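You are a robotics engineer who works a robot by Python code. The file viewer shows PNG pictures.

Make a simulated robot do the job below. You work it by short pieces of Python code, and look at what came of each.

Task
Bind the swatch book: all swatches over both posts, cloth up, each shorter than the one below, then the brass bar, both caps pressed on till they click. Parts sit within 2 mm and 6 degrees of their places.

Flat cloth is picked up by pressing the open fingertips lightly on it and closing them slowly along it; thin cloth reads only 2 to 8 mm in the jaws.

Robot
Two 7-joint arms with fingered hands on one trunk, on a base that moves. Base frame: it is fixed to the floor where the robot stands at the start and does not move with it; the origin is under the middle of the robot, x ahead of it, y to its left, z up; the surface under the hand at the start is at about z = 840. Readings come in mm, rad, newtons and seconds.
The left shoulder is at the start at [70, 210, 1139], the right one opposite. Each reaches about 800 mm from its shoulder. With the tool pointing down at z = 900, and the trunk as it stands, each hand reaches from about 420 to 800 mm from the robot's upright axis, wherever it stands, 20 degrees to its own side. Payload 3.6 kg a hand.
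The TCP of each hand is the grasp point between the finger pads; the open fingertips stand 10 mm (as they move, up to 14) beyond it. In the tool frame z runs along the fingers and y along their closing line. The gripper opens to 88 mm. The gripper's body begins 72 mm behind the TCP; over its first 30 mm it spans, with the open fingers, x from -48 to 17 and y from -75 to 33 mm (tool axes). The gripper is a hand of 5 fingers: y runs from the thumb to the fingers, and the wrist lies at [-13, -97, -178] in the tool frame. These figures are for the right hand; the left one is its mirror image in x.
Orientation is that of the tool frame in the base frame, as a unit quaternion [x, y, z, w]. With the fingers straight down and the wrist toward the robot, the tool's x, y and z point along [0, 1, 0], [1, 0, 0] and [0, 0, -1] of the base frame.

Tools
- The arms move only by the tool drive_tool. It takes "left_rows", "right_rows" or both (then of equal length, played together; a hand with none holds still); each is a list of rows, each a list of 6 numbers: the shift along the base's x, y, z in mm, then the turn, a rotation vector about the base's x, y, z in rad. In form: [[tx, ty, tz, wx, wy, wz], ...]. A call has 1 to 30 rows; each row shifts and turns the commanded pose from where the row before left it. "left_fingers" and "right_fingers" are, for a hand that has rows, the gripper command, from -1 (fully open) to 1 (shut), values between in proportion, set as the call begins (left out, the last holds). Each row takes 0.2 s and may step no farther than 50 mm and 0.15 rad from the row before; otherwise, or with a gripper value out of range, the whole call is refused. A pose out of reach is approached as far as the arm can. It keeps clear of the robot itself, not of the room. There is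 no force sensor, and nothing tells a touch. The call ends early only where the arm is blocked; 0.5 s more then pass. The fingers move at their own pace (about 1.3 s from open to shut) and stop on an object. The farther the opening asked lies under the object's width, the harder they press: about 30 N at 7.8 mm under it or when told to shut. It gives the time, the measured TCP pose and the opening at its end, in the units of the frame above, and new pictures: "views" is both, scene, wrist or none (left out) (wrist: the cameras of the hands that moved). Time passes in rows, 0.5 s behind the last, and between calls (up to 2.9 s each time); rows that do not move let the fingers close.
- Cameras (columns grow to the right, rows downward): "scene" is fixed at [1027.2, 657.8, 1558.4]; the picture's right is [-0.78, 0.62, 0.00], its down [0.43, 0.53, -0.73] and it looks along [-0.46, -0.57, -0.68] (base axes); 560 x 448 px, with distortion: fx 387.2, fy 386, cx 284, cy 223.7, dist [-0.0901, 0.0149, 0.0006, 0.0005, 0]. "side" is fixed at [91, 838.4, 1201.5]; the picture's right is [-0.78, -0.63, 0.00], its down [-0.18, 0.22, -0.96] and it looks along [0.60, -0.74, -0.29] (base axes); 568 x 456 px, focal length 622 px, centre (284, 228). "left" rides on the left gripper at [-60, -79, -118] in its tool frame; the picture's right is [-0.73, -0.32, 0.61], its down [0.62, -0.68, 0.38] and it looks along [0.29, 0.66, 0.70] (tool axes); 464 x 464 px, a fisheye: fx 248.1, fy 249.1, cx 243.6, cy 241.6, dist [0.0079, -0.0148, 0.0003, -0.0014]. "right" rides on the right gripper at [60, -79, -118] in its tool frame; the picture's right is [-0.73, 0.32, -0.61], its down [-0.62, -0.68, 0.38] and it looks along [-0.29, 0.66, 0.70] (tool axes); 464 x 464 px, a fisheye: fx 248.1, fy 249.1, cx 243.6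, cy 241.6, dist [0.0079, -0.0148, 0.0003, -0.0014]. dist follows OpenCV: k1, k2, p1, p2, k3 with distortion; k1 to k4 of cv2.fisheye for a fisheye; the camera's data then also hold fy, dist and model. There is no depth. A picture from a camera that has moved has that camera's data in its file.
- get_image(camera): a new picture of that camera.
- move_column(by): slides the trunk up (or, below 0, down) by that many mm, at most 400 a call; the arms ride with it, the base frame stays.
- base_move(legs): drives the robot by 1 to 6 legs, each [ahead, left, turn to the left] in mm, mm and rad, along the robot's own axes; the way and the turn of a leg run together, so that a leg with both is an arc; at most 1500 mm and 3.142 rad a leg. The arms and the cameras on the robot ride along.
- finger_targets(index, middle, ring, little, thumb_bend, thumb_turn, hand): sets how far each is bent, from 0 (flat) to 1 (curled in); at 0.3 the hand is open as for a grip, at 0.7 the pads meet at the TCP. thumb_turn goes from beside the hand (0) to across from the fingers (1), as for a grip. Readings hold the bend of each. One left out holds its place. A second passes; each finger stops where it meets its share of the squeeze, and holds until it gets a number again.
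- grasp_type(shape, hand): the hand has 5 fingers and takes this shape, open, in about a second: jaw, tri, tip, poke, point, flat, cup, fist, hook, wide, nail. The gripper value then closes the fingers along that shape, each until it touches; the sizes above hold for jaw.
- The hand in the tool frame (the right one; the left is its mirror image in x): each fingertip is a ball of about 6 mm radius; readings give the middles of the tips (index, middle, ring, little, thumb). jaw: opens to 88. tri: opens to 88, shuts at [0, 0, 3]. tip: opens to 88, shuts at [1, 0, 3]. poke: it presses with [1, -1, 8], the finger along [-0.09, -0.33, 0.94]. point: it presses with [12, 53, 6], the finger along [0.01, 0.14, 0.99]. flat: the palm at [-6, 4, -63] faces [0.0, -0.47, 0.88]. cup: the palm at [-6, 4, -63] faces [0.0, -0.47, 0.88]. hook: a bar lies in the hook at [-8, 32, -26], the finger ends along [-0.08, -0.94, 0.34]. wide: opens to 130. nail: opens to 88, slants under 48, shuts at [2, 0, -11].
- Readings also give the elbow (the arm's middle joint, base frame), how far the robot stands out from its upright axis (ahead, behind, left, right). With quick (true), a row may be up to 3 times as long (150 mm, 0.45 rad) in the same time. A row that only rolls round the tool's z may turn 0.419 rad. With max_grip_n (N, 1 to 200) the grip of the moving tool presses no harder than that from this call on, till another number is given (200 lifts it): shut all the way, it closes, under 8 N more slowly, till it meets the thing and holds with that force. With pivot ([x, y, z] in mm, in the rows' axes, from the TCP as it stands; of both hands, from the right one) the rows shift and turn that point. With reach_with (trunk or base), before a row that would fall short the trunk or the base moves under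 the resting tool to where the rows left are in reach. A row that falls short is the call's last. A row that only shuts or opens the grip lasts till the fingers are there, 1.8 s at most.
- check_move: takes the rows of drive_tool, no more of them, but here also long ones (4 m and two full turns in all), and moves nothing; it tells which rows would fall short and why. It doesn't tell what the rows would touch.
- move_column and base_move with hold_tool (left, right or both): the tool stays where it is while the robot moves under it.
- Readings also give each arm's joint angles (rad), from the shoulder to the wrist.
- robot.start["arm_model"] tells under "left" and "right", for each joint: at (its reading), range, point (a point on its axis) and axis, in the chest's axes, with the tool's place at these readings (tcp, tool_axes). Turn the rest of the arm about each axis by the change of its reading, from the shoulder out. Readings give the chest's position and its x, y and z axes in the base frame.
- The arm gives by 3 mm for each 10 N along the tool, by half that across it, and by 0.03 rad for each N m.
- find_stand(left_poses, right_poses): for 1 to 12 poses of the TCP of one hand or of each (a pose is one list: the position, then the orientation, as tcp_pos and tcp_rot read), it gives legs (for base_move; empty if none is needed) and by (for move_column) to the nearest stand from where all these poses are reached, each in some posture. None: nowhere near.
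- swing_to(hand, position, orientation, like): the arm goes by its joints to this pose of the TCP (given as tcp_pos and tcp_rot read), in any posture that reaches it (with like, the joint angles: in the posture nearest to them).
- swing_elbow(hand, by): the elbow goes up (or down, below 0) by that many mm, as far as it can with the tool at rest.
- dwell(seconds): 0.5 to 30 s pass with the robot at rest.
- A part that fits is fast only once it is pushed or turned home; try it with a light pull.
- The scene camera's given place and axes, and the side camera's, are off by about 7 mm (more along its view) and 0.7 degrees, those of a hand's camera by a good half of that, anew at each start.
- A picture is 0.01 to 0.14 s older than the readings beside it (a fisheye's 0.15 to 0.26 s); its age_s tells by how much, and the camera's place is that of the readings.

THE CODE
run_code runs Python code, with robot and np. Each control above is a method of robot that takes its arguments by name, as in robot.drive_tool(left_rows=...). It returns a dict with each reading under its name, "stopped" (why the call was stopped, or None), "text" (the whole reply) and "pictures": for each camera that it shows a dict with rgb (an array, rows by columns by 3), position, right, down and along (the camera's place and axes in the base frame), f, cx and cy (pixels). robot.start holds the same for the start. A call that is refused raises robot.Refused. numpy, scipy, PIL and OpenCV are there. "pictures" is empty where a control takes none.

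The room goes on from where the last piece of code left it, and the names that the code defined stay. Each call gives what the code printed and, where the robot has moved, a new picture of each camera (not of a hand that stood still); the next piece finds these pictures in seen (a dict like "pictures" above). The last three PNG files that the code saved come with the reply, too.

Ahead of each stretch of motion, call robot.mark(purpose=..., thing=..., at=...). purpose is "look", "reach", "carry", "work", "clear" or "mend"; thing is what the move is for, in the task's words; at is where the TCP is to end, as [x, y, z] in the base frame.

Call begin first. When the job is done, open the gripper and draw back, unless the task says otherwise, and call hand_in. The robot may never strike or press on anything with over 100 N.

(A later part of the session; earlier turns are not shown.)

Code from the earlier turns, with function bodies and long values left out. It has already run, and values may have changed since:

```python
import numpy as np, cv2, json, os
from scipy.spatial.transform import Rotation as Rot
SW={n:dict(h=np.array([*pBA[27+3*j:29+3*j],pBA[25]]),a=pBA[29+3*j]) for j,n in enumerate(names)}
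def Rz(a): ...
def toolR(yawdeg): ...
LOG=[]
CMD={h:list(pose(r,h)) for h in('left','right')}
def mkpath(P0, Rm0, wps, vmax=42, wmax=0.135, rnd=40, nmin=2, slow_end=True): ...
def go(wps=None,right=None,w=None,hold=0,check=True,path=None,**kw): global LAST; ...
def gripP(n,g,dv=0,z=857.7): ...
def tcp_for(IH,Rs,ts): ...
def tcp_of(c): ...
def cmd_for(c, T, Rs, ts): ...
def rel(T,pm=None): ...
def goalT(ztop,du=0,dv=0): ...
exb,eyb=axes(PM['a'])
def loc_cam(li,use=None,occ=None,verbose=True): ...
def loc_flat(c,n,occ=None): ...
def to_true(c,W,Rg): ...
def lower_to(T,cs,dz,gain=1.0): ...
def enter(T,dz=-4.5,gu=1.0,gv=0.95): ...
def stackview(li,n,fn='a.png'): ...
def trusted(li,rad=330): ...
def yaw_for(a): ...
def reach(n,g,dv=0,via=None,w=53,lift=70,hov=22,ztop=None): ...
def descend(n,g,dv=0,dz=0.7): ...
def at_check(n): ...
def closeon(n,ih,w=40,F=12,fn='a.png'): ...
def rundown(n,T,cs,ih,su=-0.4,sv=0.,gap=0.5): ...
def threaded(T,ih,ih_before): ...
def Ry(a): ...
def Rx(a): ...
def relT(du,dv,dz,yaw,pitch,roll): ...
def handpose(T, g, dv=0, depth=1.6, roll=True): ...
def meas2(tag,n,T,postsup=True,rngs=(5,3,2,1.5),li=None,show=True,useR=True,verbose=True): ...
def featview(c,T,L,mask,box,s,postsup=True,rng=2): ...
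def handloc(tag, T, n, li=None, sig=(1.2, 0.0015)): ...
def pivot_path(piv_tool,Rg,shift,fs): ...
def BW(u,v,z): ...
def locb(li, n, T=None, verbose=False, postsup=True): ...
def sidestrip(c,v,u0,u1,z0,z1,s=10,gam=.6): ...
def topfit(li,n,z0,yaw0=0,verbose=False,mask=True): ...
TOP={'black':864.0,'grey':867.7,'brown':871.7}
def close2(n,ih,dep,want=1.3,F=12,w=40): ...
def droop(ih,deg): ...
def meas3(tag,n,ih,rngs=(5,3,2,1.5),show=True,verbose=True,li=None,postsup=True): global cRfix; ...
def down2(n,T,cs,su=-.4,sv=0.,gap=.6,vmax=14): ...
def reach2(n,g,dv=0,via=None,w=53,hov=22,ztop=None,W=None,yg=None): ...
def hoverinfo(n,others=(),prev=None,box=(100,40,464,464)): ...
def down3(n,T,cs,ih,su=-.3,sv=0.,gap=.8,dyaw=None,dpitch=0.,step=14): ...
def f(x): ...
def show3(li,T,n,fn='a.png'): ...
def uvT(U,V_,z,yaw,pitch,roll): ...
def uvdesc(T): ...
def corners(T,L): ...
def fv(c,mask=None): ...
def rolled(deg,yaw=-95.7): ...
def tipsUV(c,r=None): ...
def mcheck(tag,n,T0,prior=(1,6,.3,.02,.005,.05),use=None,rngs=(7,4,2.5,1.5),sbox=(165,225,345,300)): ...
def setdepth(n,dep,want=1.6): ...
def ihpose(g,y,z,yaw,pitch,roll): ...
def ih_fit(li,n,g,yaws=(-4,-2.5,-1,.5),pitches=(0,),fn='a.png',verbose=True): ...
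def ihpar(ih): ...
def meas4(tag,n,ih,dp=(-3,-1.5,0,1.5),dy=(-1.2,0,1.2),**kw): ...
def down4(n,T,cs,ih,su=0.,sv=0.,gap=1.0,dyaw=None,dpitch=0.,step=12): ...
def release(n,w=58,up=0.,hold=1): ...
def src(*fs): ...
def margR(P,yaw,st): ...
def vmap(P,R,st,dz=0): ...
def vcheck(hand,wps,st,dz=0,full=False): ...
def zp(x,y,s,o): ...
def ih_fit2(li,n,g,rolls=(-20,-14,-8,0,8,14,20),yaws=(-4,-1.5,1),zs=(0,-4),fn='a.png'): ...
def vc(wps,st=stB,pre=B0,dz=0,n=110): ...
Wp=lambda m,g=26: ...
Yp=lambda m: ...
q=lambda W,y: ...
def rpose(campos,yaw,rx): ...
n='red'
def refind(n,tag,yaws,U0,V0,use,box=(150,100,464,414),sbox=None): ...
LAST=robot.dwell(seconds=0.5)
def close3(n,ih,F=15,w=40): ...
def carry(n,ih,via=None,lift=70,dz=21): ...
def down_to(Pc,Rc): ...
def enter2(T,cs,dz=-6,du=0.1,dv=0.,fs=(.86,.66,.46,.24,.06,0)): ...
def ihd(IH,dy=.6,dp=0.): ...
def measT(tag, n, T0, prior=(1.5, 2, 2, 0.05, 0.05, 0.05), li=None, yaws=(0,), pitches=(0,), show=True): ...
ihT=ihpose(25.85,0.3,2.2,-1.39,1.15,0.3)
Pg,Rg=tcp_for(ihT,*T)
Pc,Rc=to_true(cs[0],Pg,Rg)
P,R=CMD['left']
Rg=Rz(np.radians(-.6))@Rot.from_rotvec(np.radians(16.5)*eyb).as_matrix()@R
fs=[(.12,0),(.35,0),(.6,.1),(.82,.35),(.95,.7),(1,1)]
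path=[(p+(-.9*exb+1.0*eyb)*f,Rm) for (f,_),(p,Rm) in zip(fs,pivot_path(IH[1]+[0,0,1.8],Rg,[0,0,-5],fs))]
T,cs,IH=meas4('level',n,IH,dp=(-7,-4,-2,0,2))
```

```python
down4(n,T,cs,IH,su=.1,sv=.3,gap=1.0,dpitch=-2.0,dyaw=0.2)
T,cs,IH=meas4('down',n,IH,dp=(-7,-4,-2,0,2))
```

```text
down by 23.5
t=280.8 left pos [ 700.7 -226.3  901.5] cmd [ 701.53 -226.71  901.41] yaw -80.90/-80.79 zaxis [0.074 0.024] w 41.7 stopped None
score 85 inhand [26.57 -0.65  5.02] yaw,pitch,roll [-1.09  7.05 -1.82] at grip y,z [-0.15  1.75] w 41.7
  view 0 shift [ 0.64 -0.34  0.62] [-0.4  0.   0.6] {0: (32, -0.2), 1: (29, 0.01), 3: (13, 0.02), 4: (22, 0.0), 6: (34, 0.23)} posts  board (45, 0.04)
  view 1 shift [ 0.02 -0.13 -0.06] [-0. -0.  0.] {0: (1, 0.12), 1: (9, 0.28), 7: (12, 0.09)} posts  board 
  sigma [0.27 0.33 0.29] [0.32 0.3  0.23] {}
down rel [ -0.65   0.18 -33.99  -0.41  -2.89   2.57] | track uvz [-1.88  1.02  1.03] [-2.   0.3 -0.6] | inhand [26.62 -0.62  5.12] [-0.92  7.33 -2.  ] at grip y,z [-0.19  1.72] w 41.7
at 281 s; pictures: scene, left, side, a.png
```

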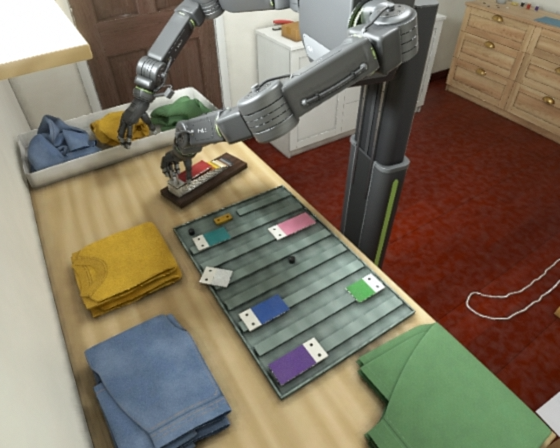

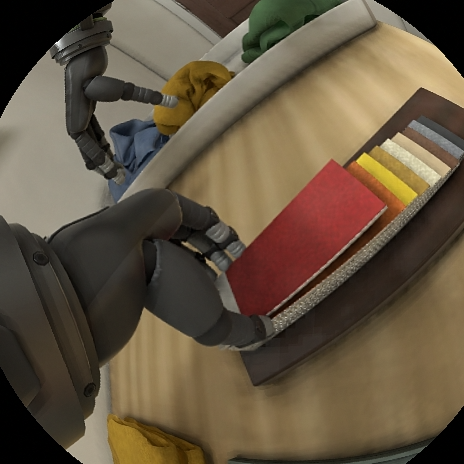

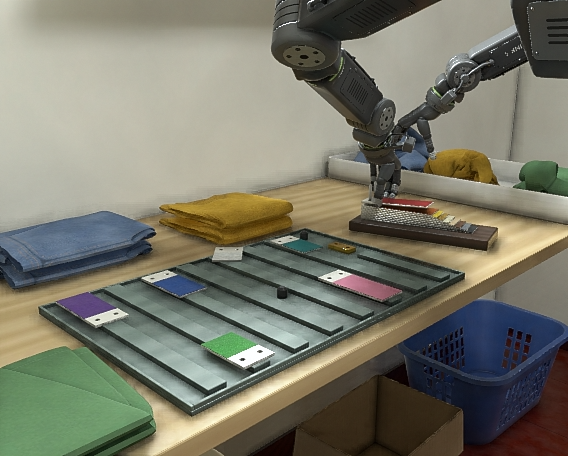

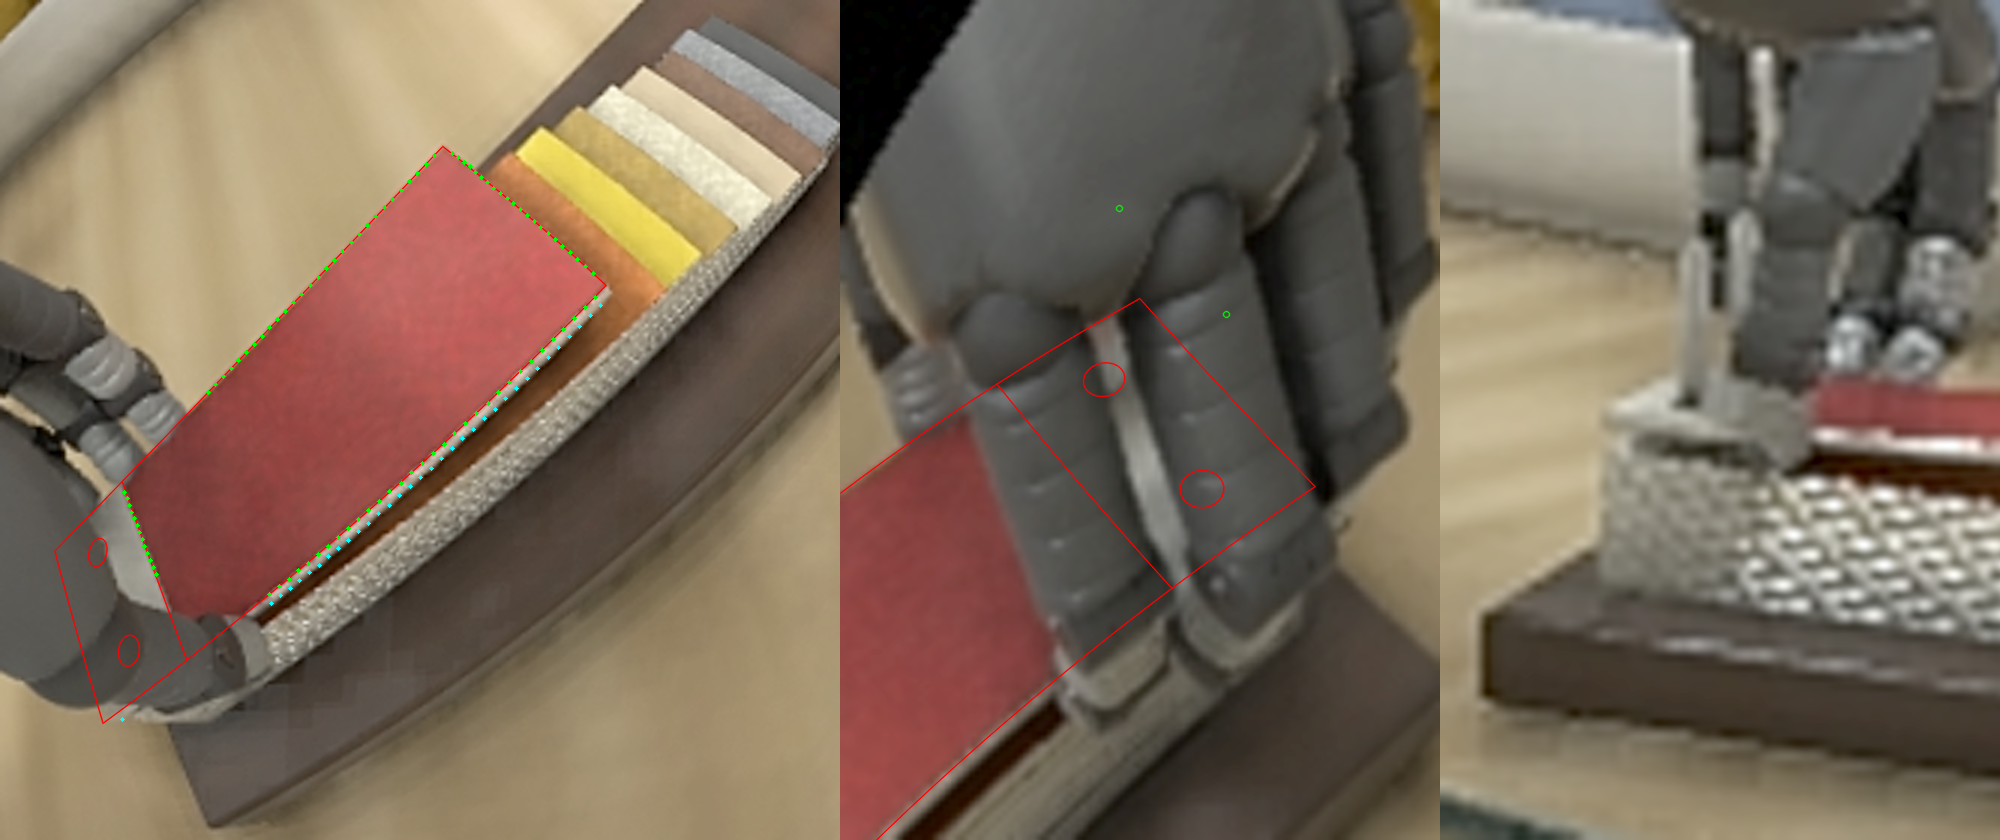

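```python
release('red',hold=2); li=len(LOG)-1
T,cs=locb(li,'red',goalT(TOP['red']))
```

```text
t=282.3 left pos [ 700.6 -226.3  901.5] cmd [ 701.53 -226.71  901.41] yaw -80.90/-80.79 zaxis [0.074 0.024] w 58.5 stopped None
top [ -0.27  -0.54 -40.29  -0.68   0.17   0.15] hand uvz [-27.14  -0.87 900.65] track [-1.4  -0.27 -0.76]
at 282 s; pictures: scene, left, side, a.png
```

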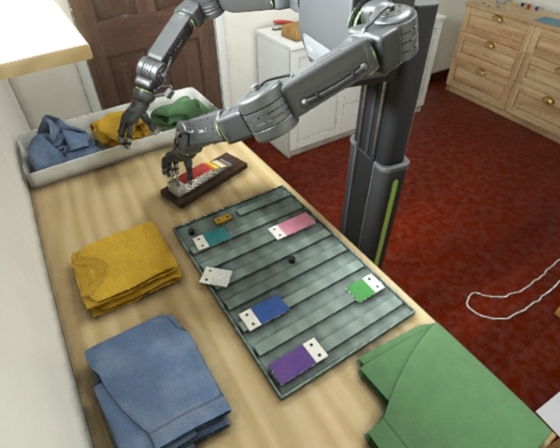

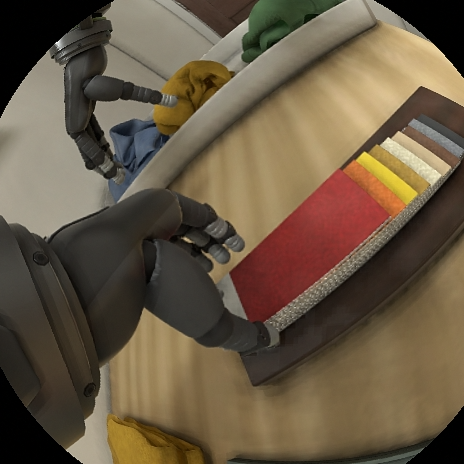

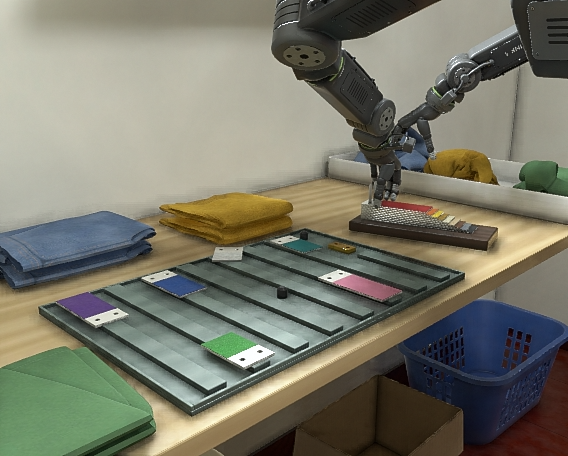

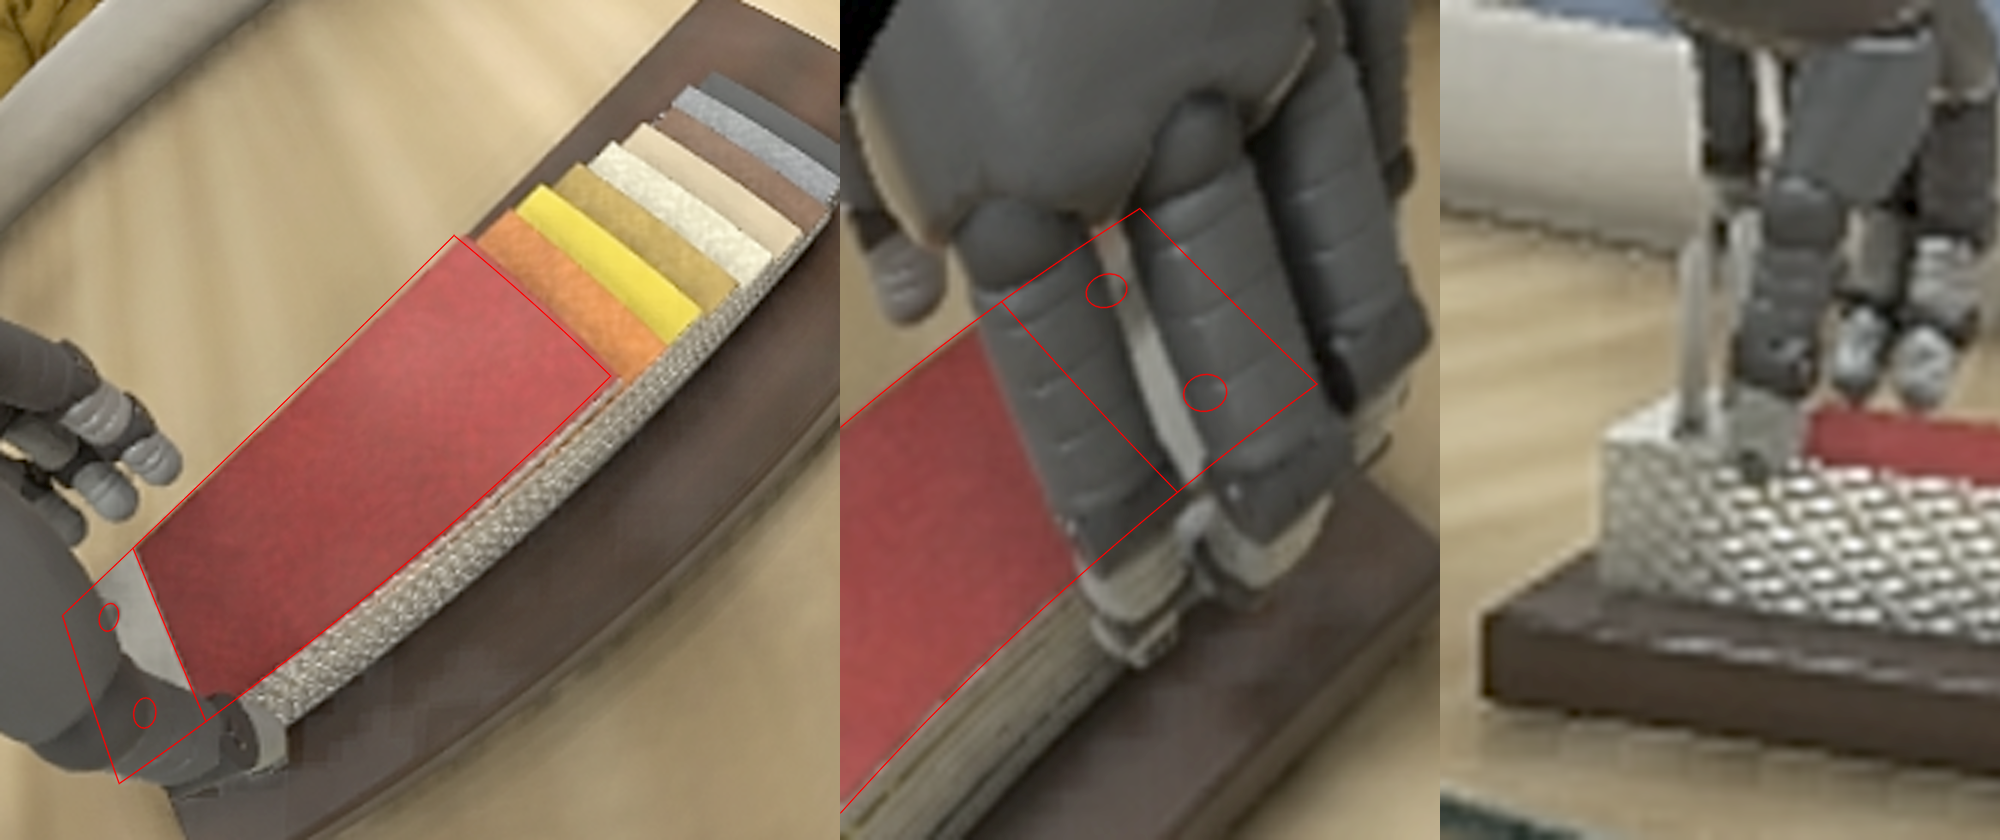

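```python
n='pink'
def hover(n,g,via=None,others=(),prev=None,w=53,**kw):
    path,W=reach2(n,g,via=via,**kw); robot.mark(purpose='reach',thing=n+' swatch',at=[float(v) for v in W]); print(len(path))
    go(path=path,w=w,hold=int(len(path)<30)); return hoverinfo(n,others,prev)
c,T=hover(n,26,others=['teal'],prev='red')
```

```text
15
t=286.5 left pos [573.2  93.6 878.9] cmd [573.6   92.48 879.4 ] yaw -95.62/-95.60 zaxis [-0.002  0.   ] w 54.3 stopped None
  cam shift [ 0.27 -0.3  -0.52] [-0.1  0.5  0.6] n 86 med px 0.11
pink holes [599.47  89.84 856.57] yaw -5.71 pitch(head up) 0.00 roll(left up) 0.00 [-0.01 -0.1  -0.  ] track [-1.34  1.76 -0.67]
red top 892.50 [ -0.31   0.14 -40.9   -0.18   0.02   0.03]
at 287 s; pictures: scene, left, side, a.png, b.png
```

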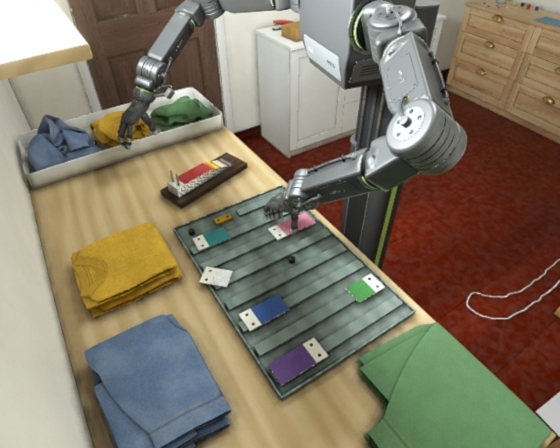

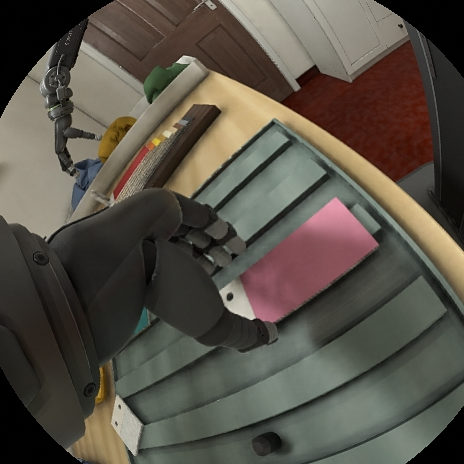

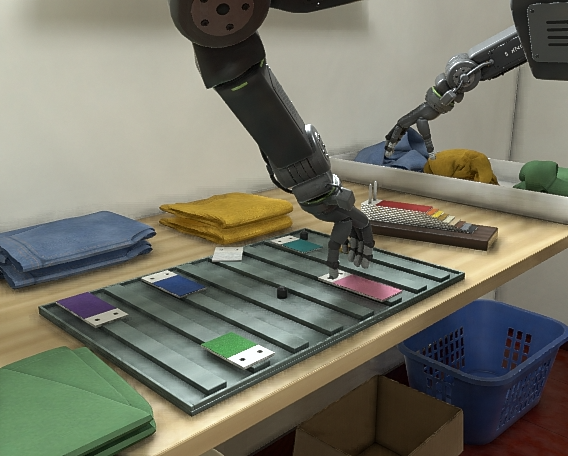

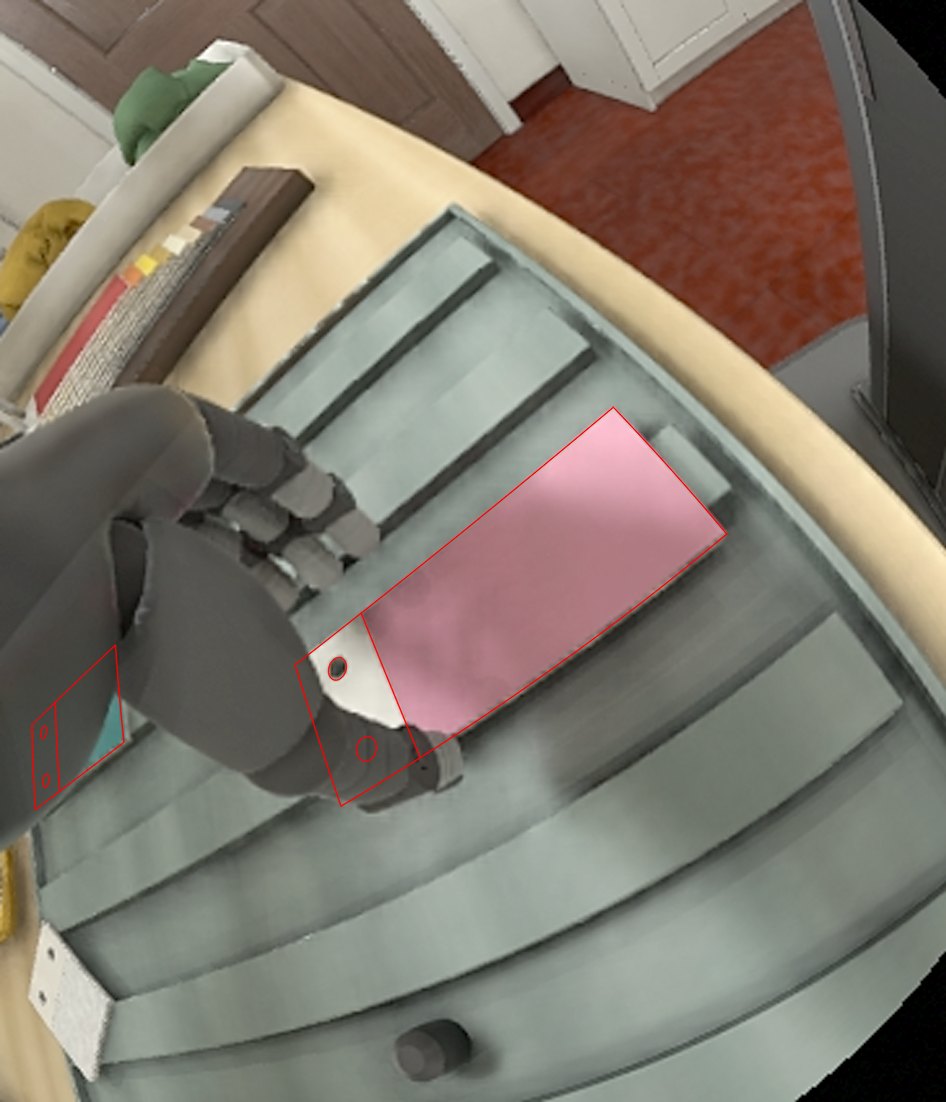

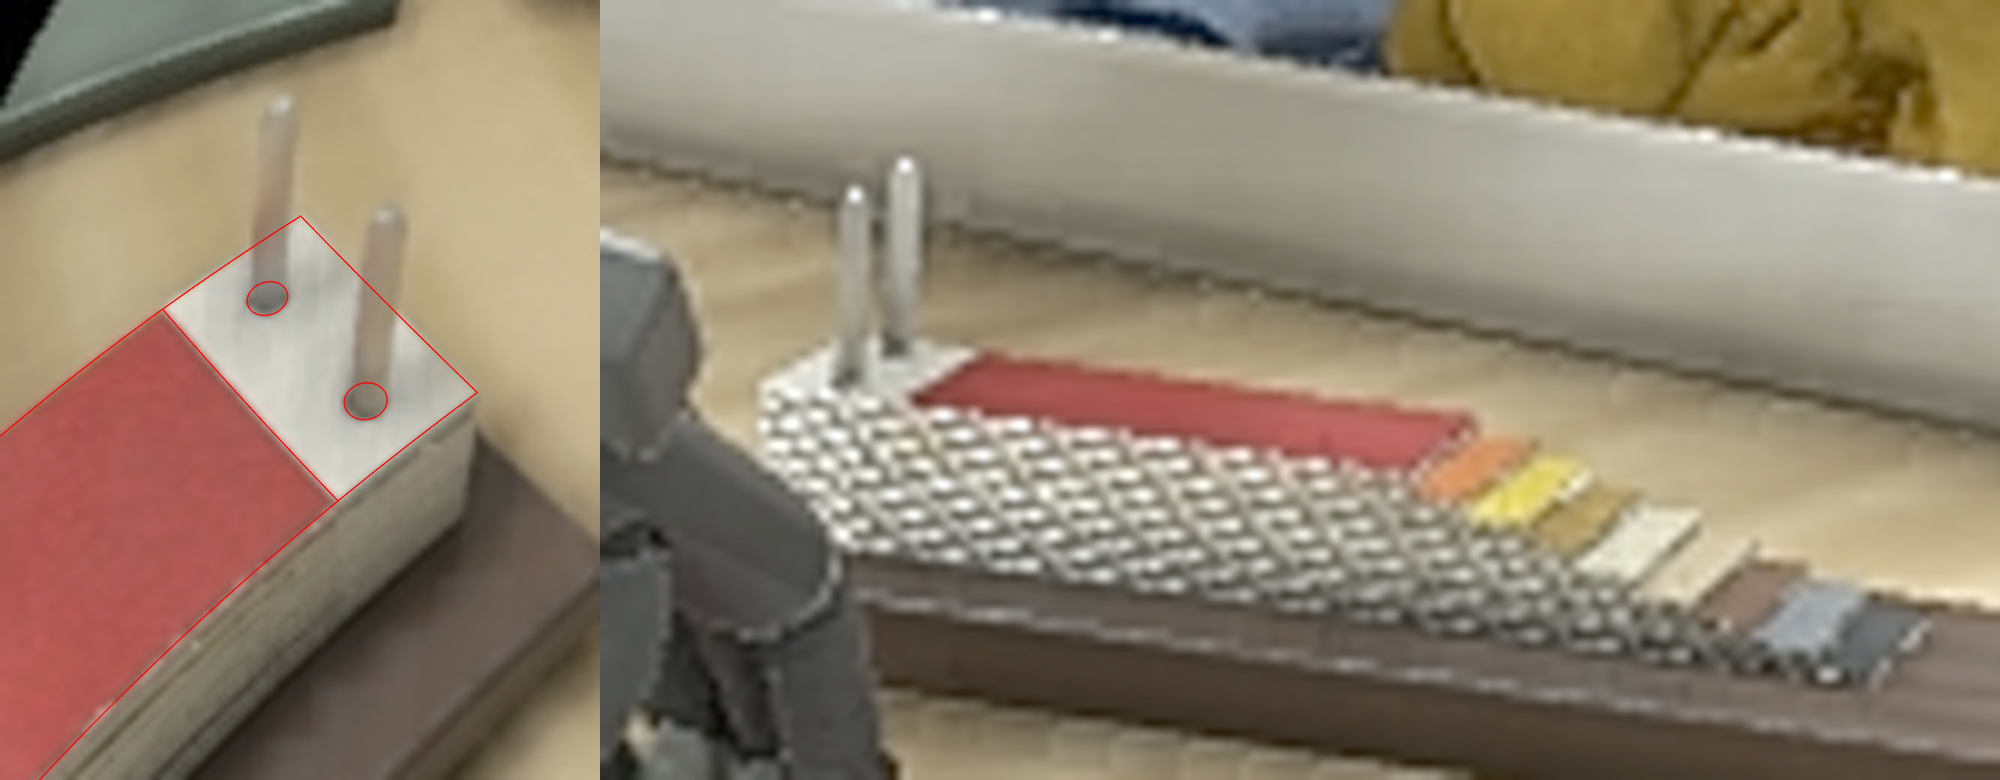

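```python
def descend(n,g,dv=0,dz=2.9,dyaw=-2.5):
    li=len(LOG)-1; c=loc_cam(li,use=trusted(li),verbose=False); T,e=loc_flat(c,n)
    SW[n]=dict(h=T[1],a=np.arctan2(T[0][1,0],T[0][0,0]))
    W=gripP(n,g,dv,T[1][2]+dz-0.6); r=down_to(*to_true(c,W,toolR(yaw_for(SW[n]['a'])+dyaw)))
    return at_check(n)
TOP['red']=892.8
IH,dep=descend(n,26)
```

```text
t=288.1 left pos [572.1  91.6 858.9] cmd [574.94  90.66 859.55] yaw -98.26/-98.23 zaxis [ 0.004 -0.006] w 54.3 stopped None
  cam shift [ 1.36 -1.48 -0.52] [-0.1 -0.1 -0.1] n 62 med px 0.07
   at: depth 2.59 reading depth 2.33 inhand [27.06 -2.48  2.67] moved [0.01 0.2  0.  ]
at 288 s; pictures: scene, left, side, a.png
```

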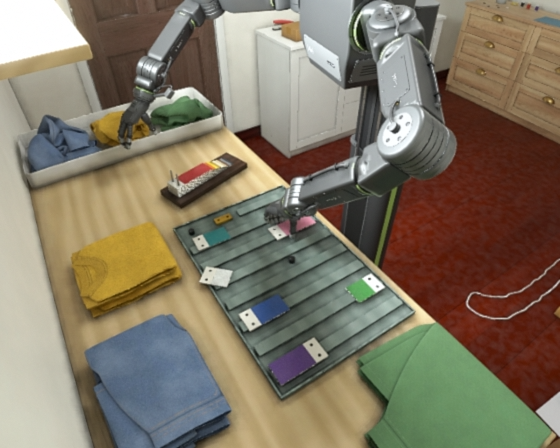

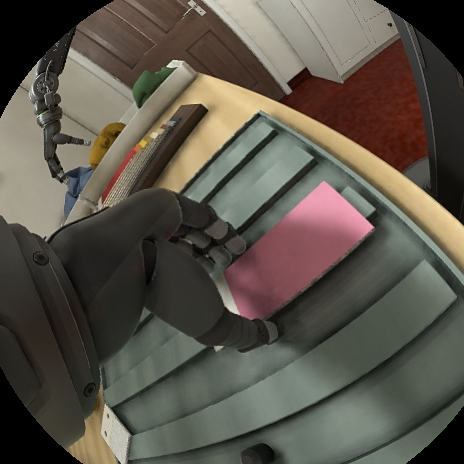

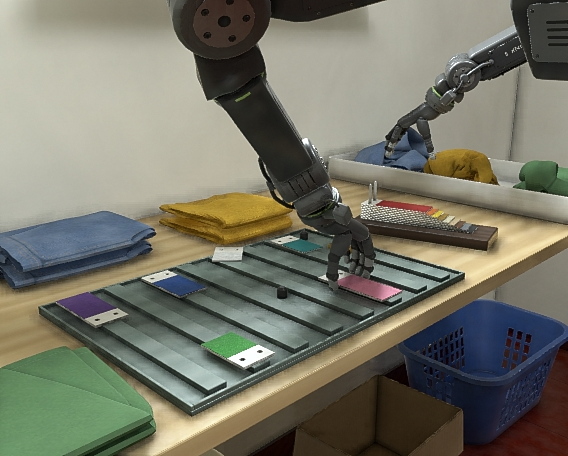

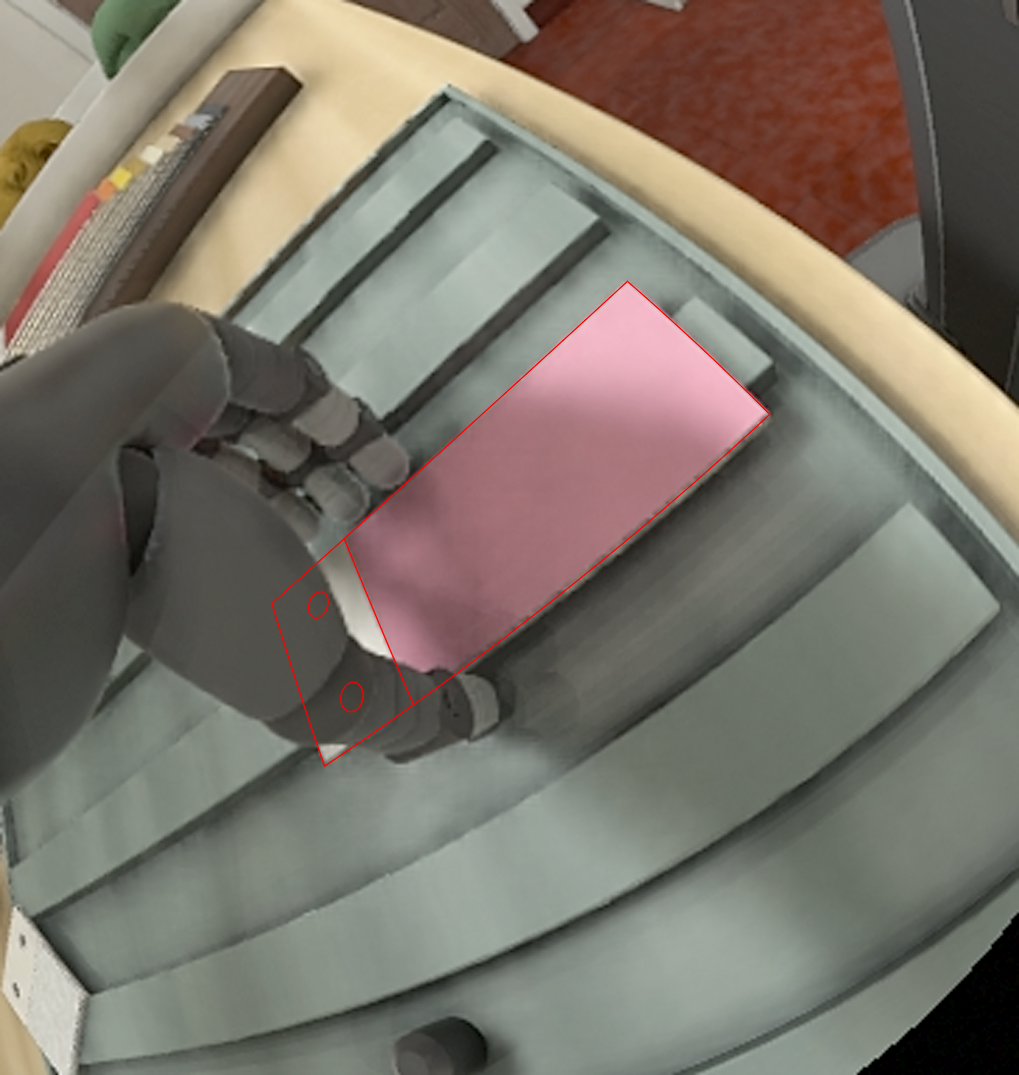

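```python
IH=close3(n,IH)
```

```text
t=289.8 left pos [572.2  91.9 858.9] cmd [574.94  90.66 859.55] yaw -98.15/-98.23 zaxis [ 0.004 -0.006] w 41.9 stopped None
[[-5.1, 27.3, 3.5], [8.7, 27.2, 3.2], [23.8, 25.8, 0.1], [36.5, 21.2, -11.3], [-0.6, -29.3, 2.9]]
score 83 inhand [26.65 -1.83  2.  ] yaw,pitch,roll [-3.6   0.41 -2.59] at grip y,z [-0.15  1.81] w 41.9
at 290 s; pictures: scene, left, side, a.png
```

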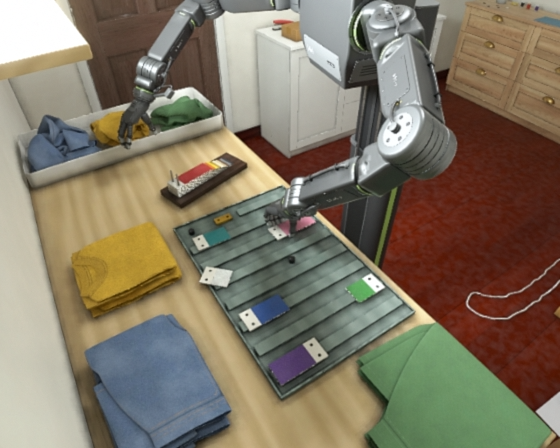

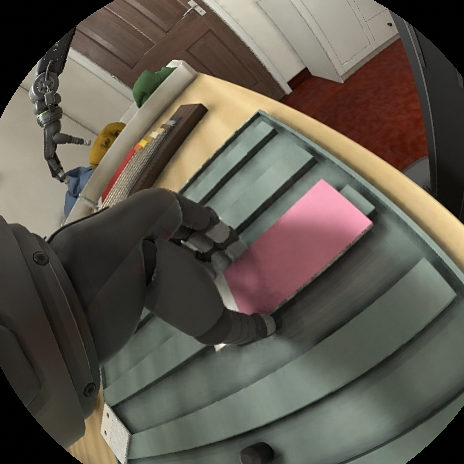

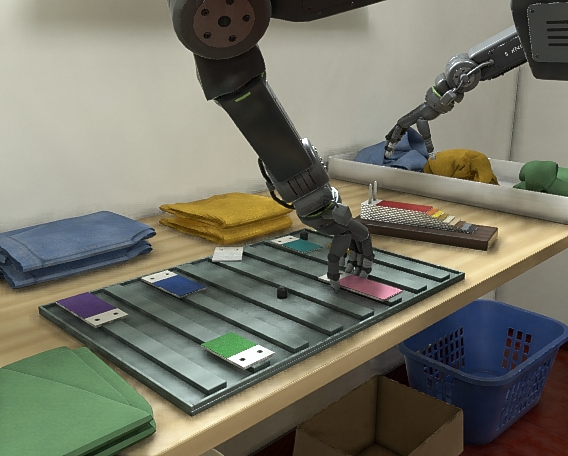

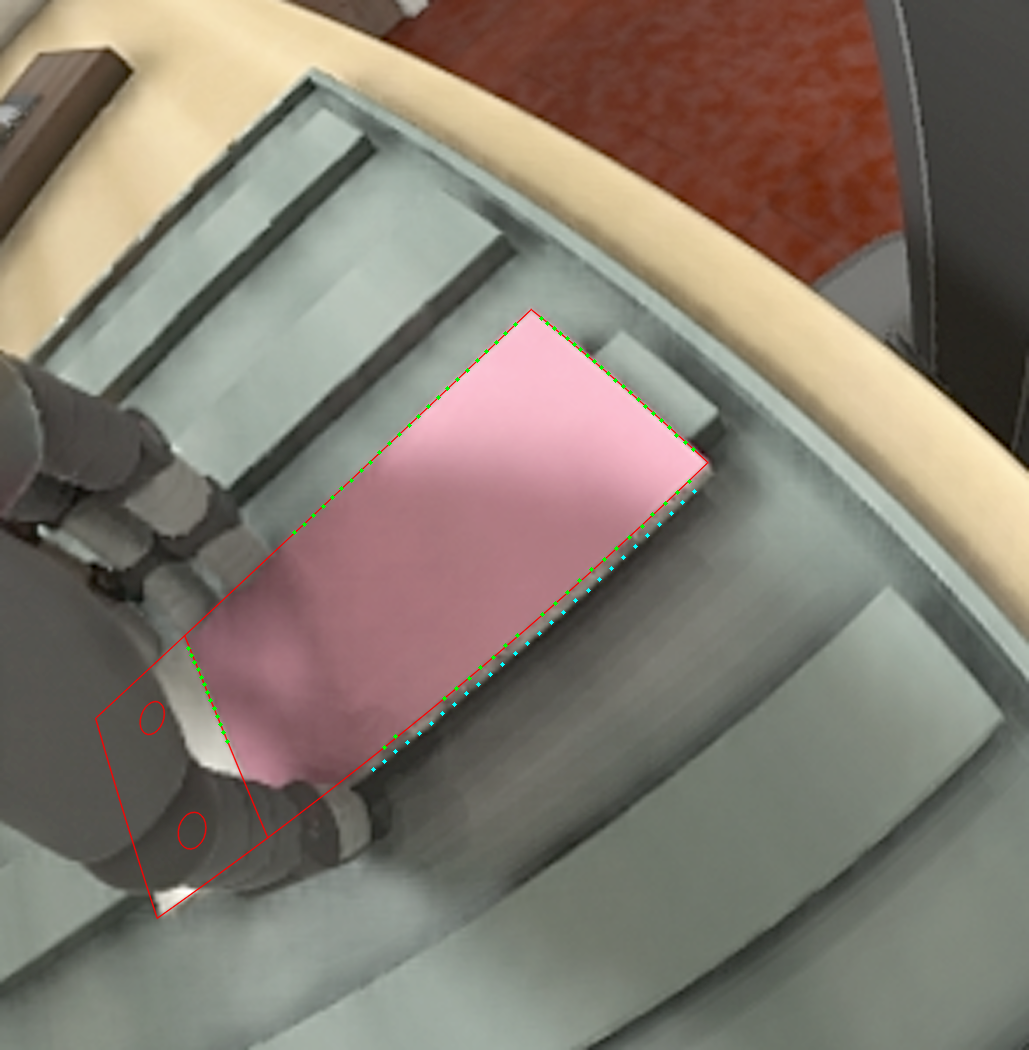

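```python
def ihd(IH,dy=.9,dp=2.3,dr=-.6):
    y,p,r=ihpar(IH); gz=(IH[1]-IH[1][0]*IH[0][:,0]); return ihpose(IH[1][0]+.4,gz[1]-.2,gz[2]+.1,y+dy,p+dp,-r-dr)
def handuv(cs):
    d=tcp_of(cs[0])[0]-BW(0,0,0); dr=np.array(LAST['left_tcp_pos'])-BW(0,0,0); print('hand uvz vision',np.round([d@exb,d@eyb,d[2]],2),'reading-vision',np.round([(dr-d)@exb,(dr-d)@eyb,(dr-d)[2]],2))
ED=np.array([0.2,-0.8,0.4,0,0,1.5])
IHd=ihd(IH); carry(n,IHd,dz=12)
T,cs,IH=meas4('high',n,IHd,dp=(-4,-2,0,2)); handuv(cs)
```

```text
t=294.1 left pos [ 698.  -225.5  946.2] cmd [ 699.8  -225.57  946.93] yaw -82.39/-82.25 zaxis [ 0.055 -0.046] w 42.0 stopped None
score 83 inhand [26.96 -1.84  3.33] yaw,pitch,roll [-3.43  2.82 -2.58] at grip y,z [-0.22  2.  ] w 42.0
  view 0 shift [-0.45 -1.78 -0.55] [-0.7 -0.   0.8] {0: (25, -0.14), 1: (24, 0.0), 3: (13, -0.05), 4: (22, 0.02), 6: (30, 0.08)} posts  board (46, 0.05)
  view 1 shift [-0.01 -0.08 -0.08] [-0. -0.  0.] {1: (7, 0.51), 7: (8, -0.13)} posts (4, 0.37) board 
  sigma [0.3  0.34 0.33] [0.35 0.34 0.24] {}
high rel [-1.33  0.63 10.05  0.4  -0.41 -0.55] | track uvz [-1.31 -0.32 -1.32] [-0.7  0.9 -2.7] | inhand [27.   -1.88  3.38] [-3.35  3.02 -2.7 ] at grip y,z [-0.3   1.96] w 42.0
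hand uvz vision [-28.52   0.25 945.6 ] reading-vision [-0.44  0.73  0.6 ]
at 294 s; pictures: scene, left, side, a.png
```

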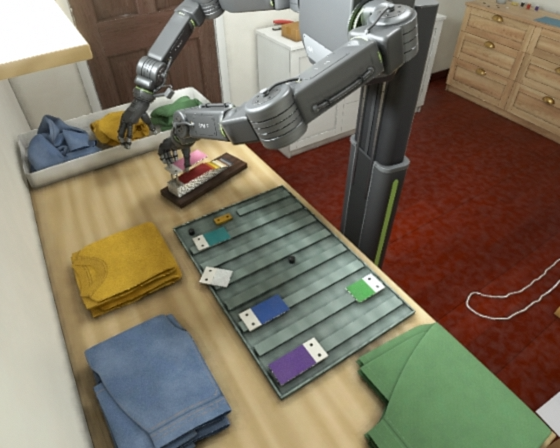

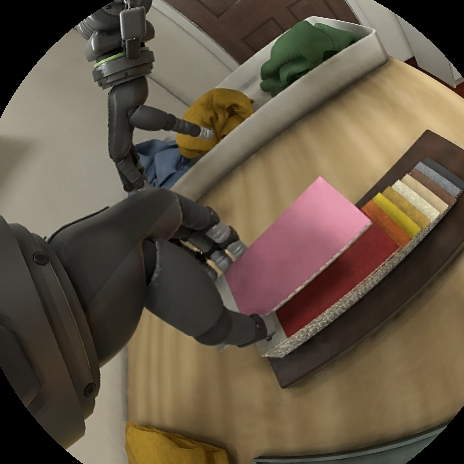

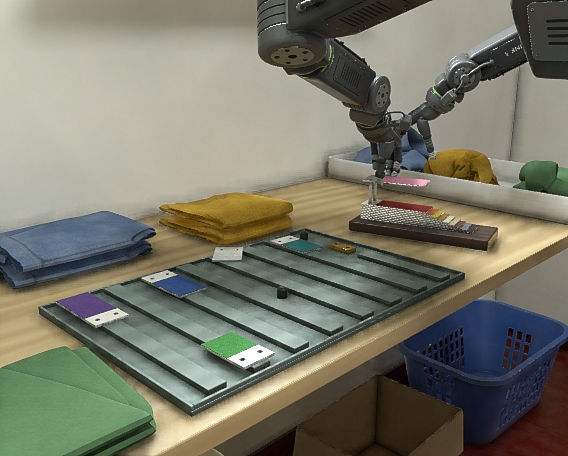

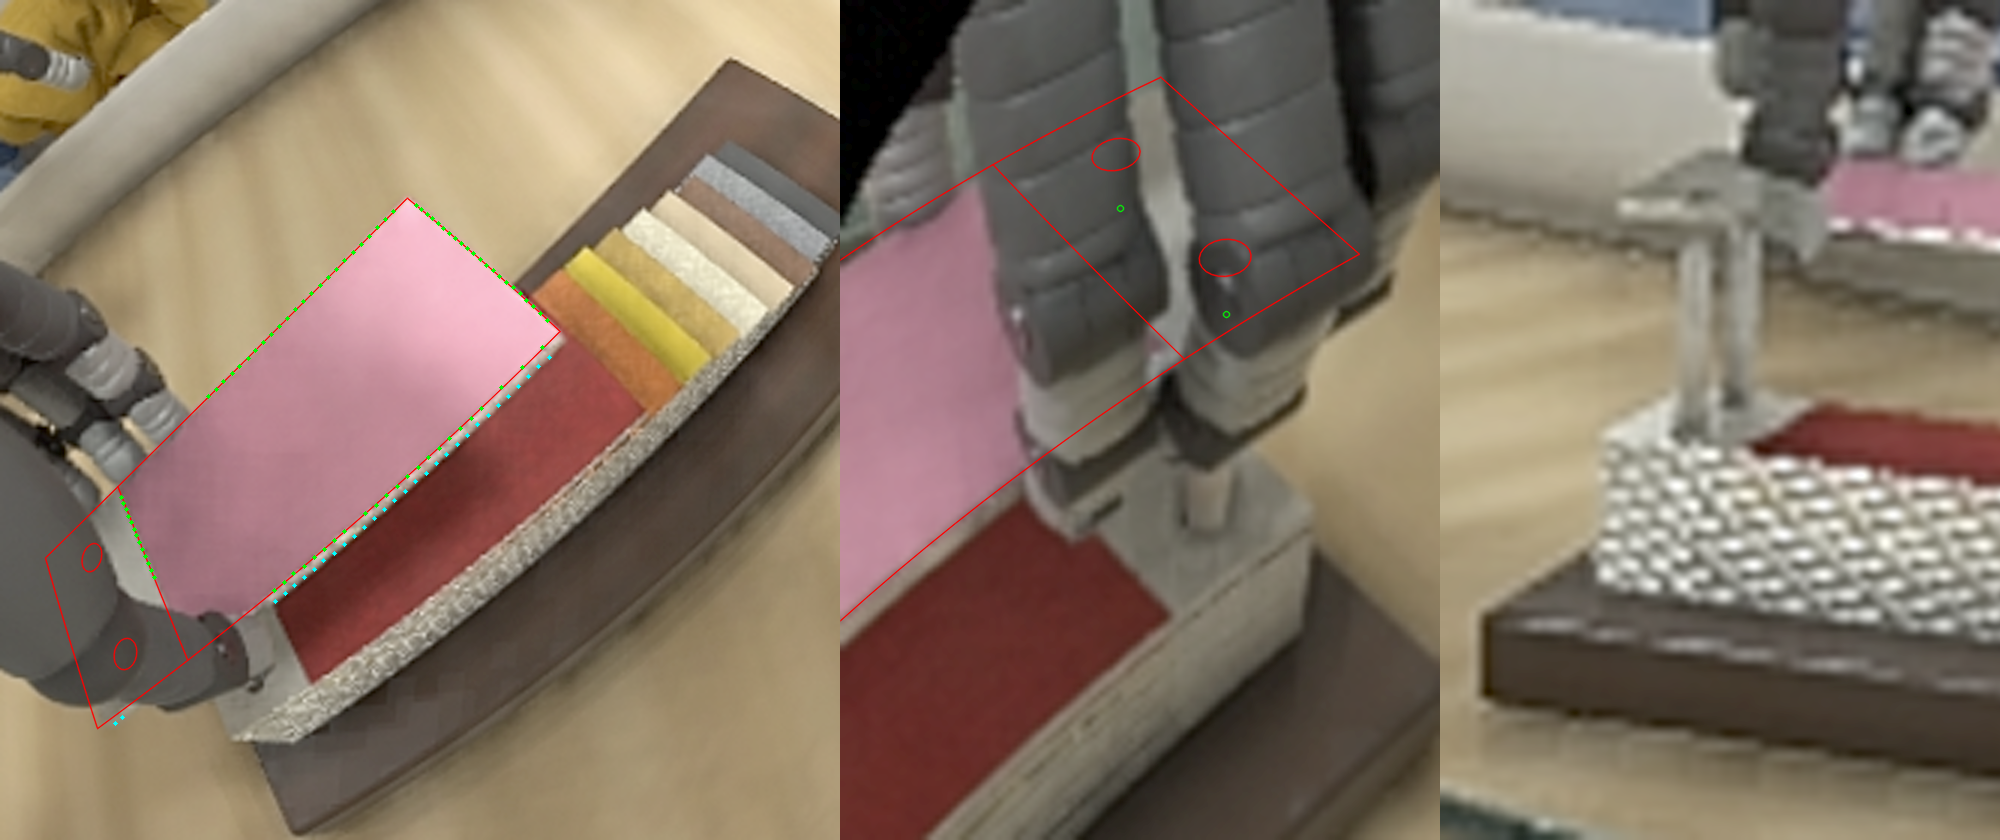

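```python
def enter3(T,cs,dz=1.0,du=-.25,dv=0.,fs=(.8,.5,.2,0),pitch=-1.0,keep=True):
    r=rel(T); Tg=relT(du,dv,dz,r[3] if abs(r[3])<1 else 0,r[4] if -2.5<r[4]<.5 else pitch,r[5] if abs(r[5])<1.2 else 0)
    Pc,Rc=cmd_for(cs[0],T,*Tg); h=CMD['left'][0][2]-Pc[2]
    return go(path=[(Pc+[0,0,h*f],Rc) for f in fs],hold=1)
enter3(T,cs)
T,cs,IH=meas4('in',n,IH,dp=(-8,-5,-2.5,0,2)); handuv(cs)
```

```text
t=295.4 left pos [ 700.7 -224.9  938. ] cmd [ 700.97 -226.    937.88] yaw -82.39/-82.25 zaxis [ 0.055 -0.046] w 42.0 stopped None
score 82 inhand [26.95 -1.74  4.12] yaw,pitch,roll [-3.19  4.31 -2.83] at grip y,z [-0.24  2.1 ] w 42.0
  view 0 shift [-0.14  0.42 -1.11] [-0.1 -0.4 -0. ] {0: (26, -0.09), 1: (24, 0.02), 3: (13, -0.02), 4: (22, 0.01), 6: (29, 0.09)} posts  board (47, 0.05)
  view 1 shift [ 0.01 -0.06 -0.05] [-0. -0.  0.] {1: (8, 0.48), 7: (10, -0.16)} posts  board 
  sigma [0.29 0.33 0.32] [0.34 0.32 0.23] {}
in rel [ 0.75  1.05  2.05  0.16 -1.79 -0.3 ] | track uvz [-0.3   0.87  0.49] [ 0.2  1.3 -1.9] | inhand [26.97 -1.75  4.14] [-3.13  4.4  -2.88] at grip y,z [-0.27  2.07] w 42.0
hand uvz vision [-26.43   0.82 938.36] reading-vision [ 0.24  0.25 -0.36]
at 295 s; pictures: scene, left, side, a.png
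```

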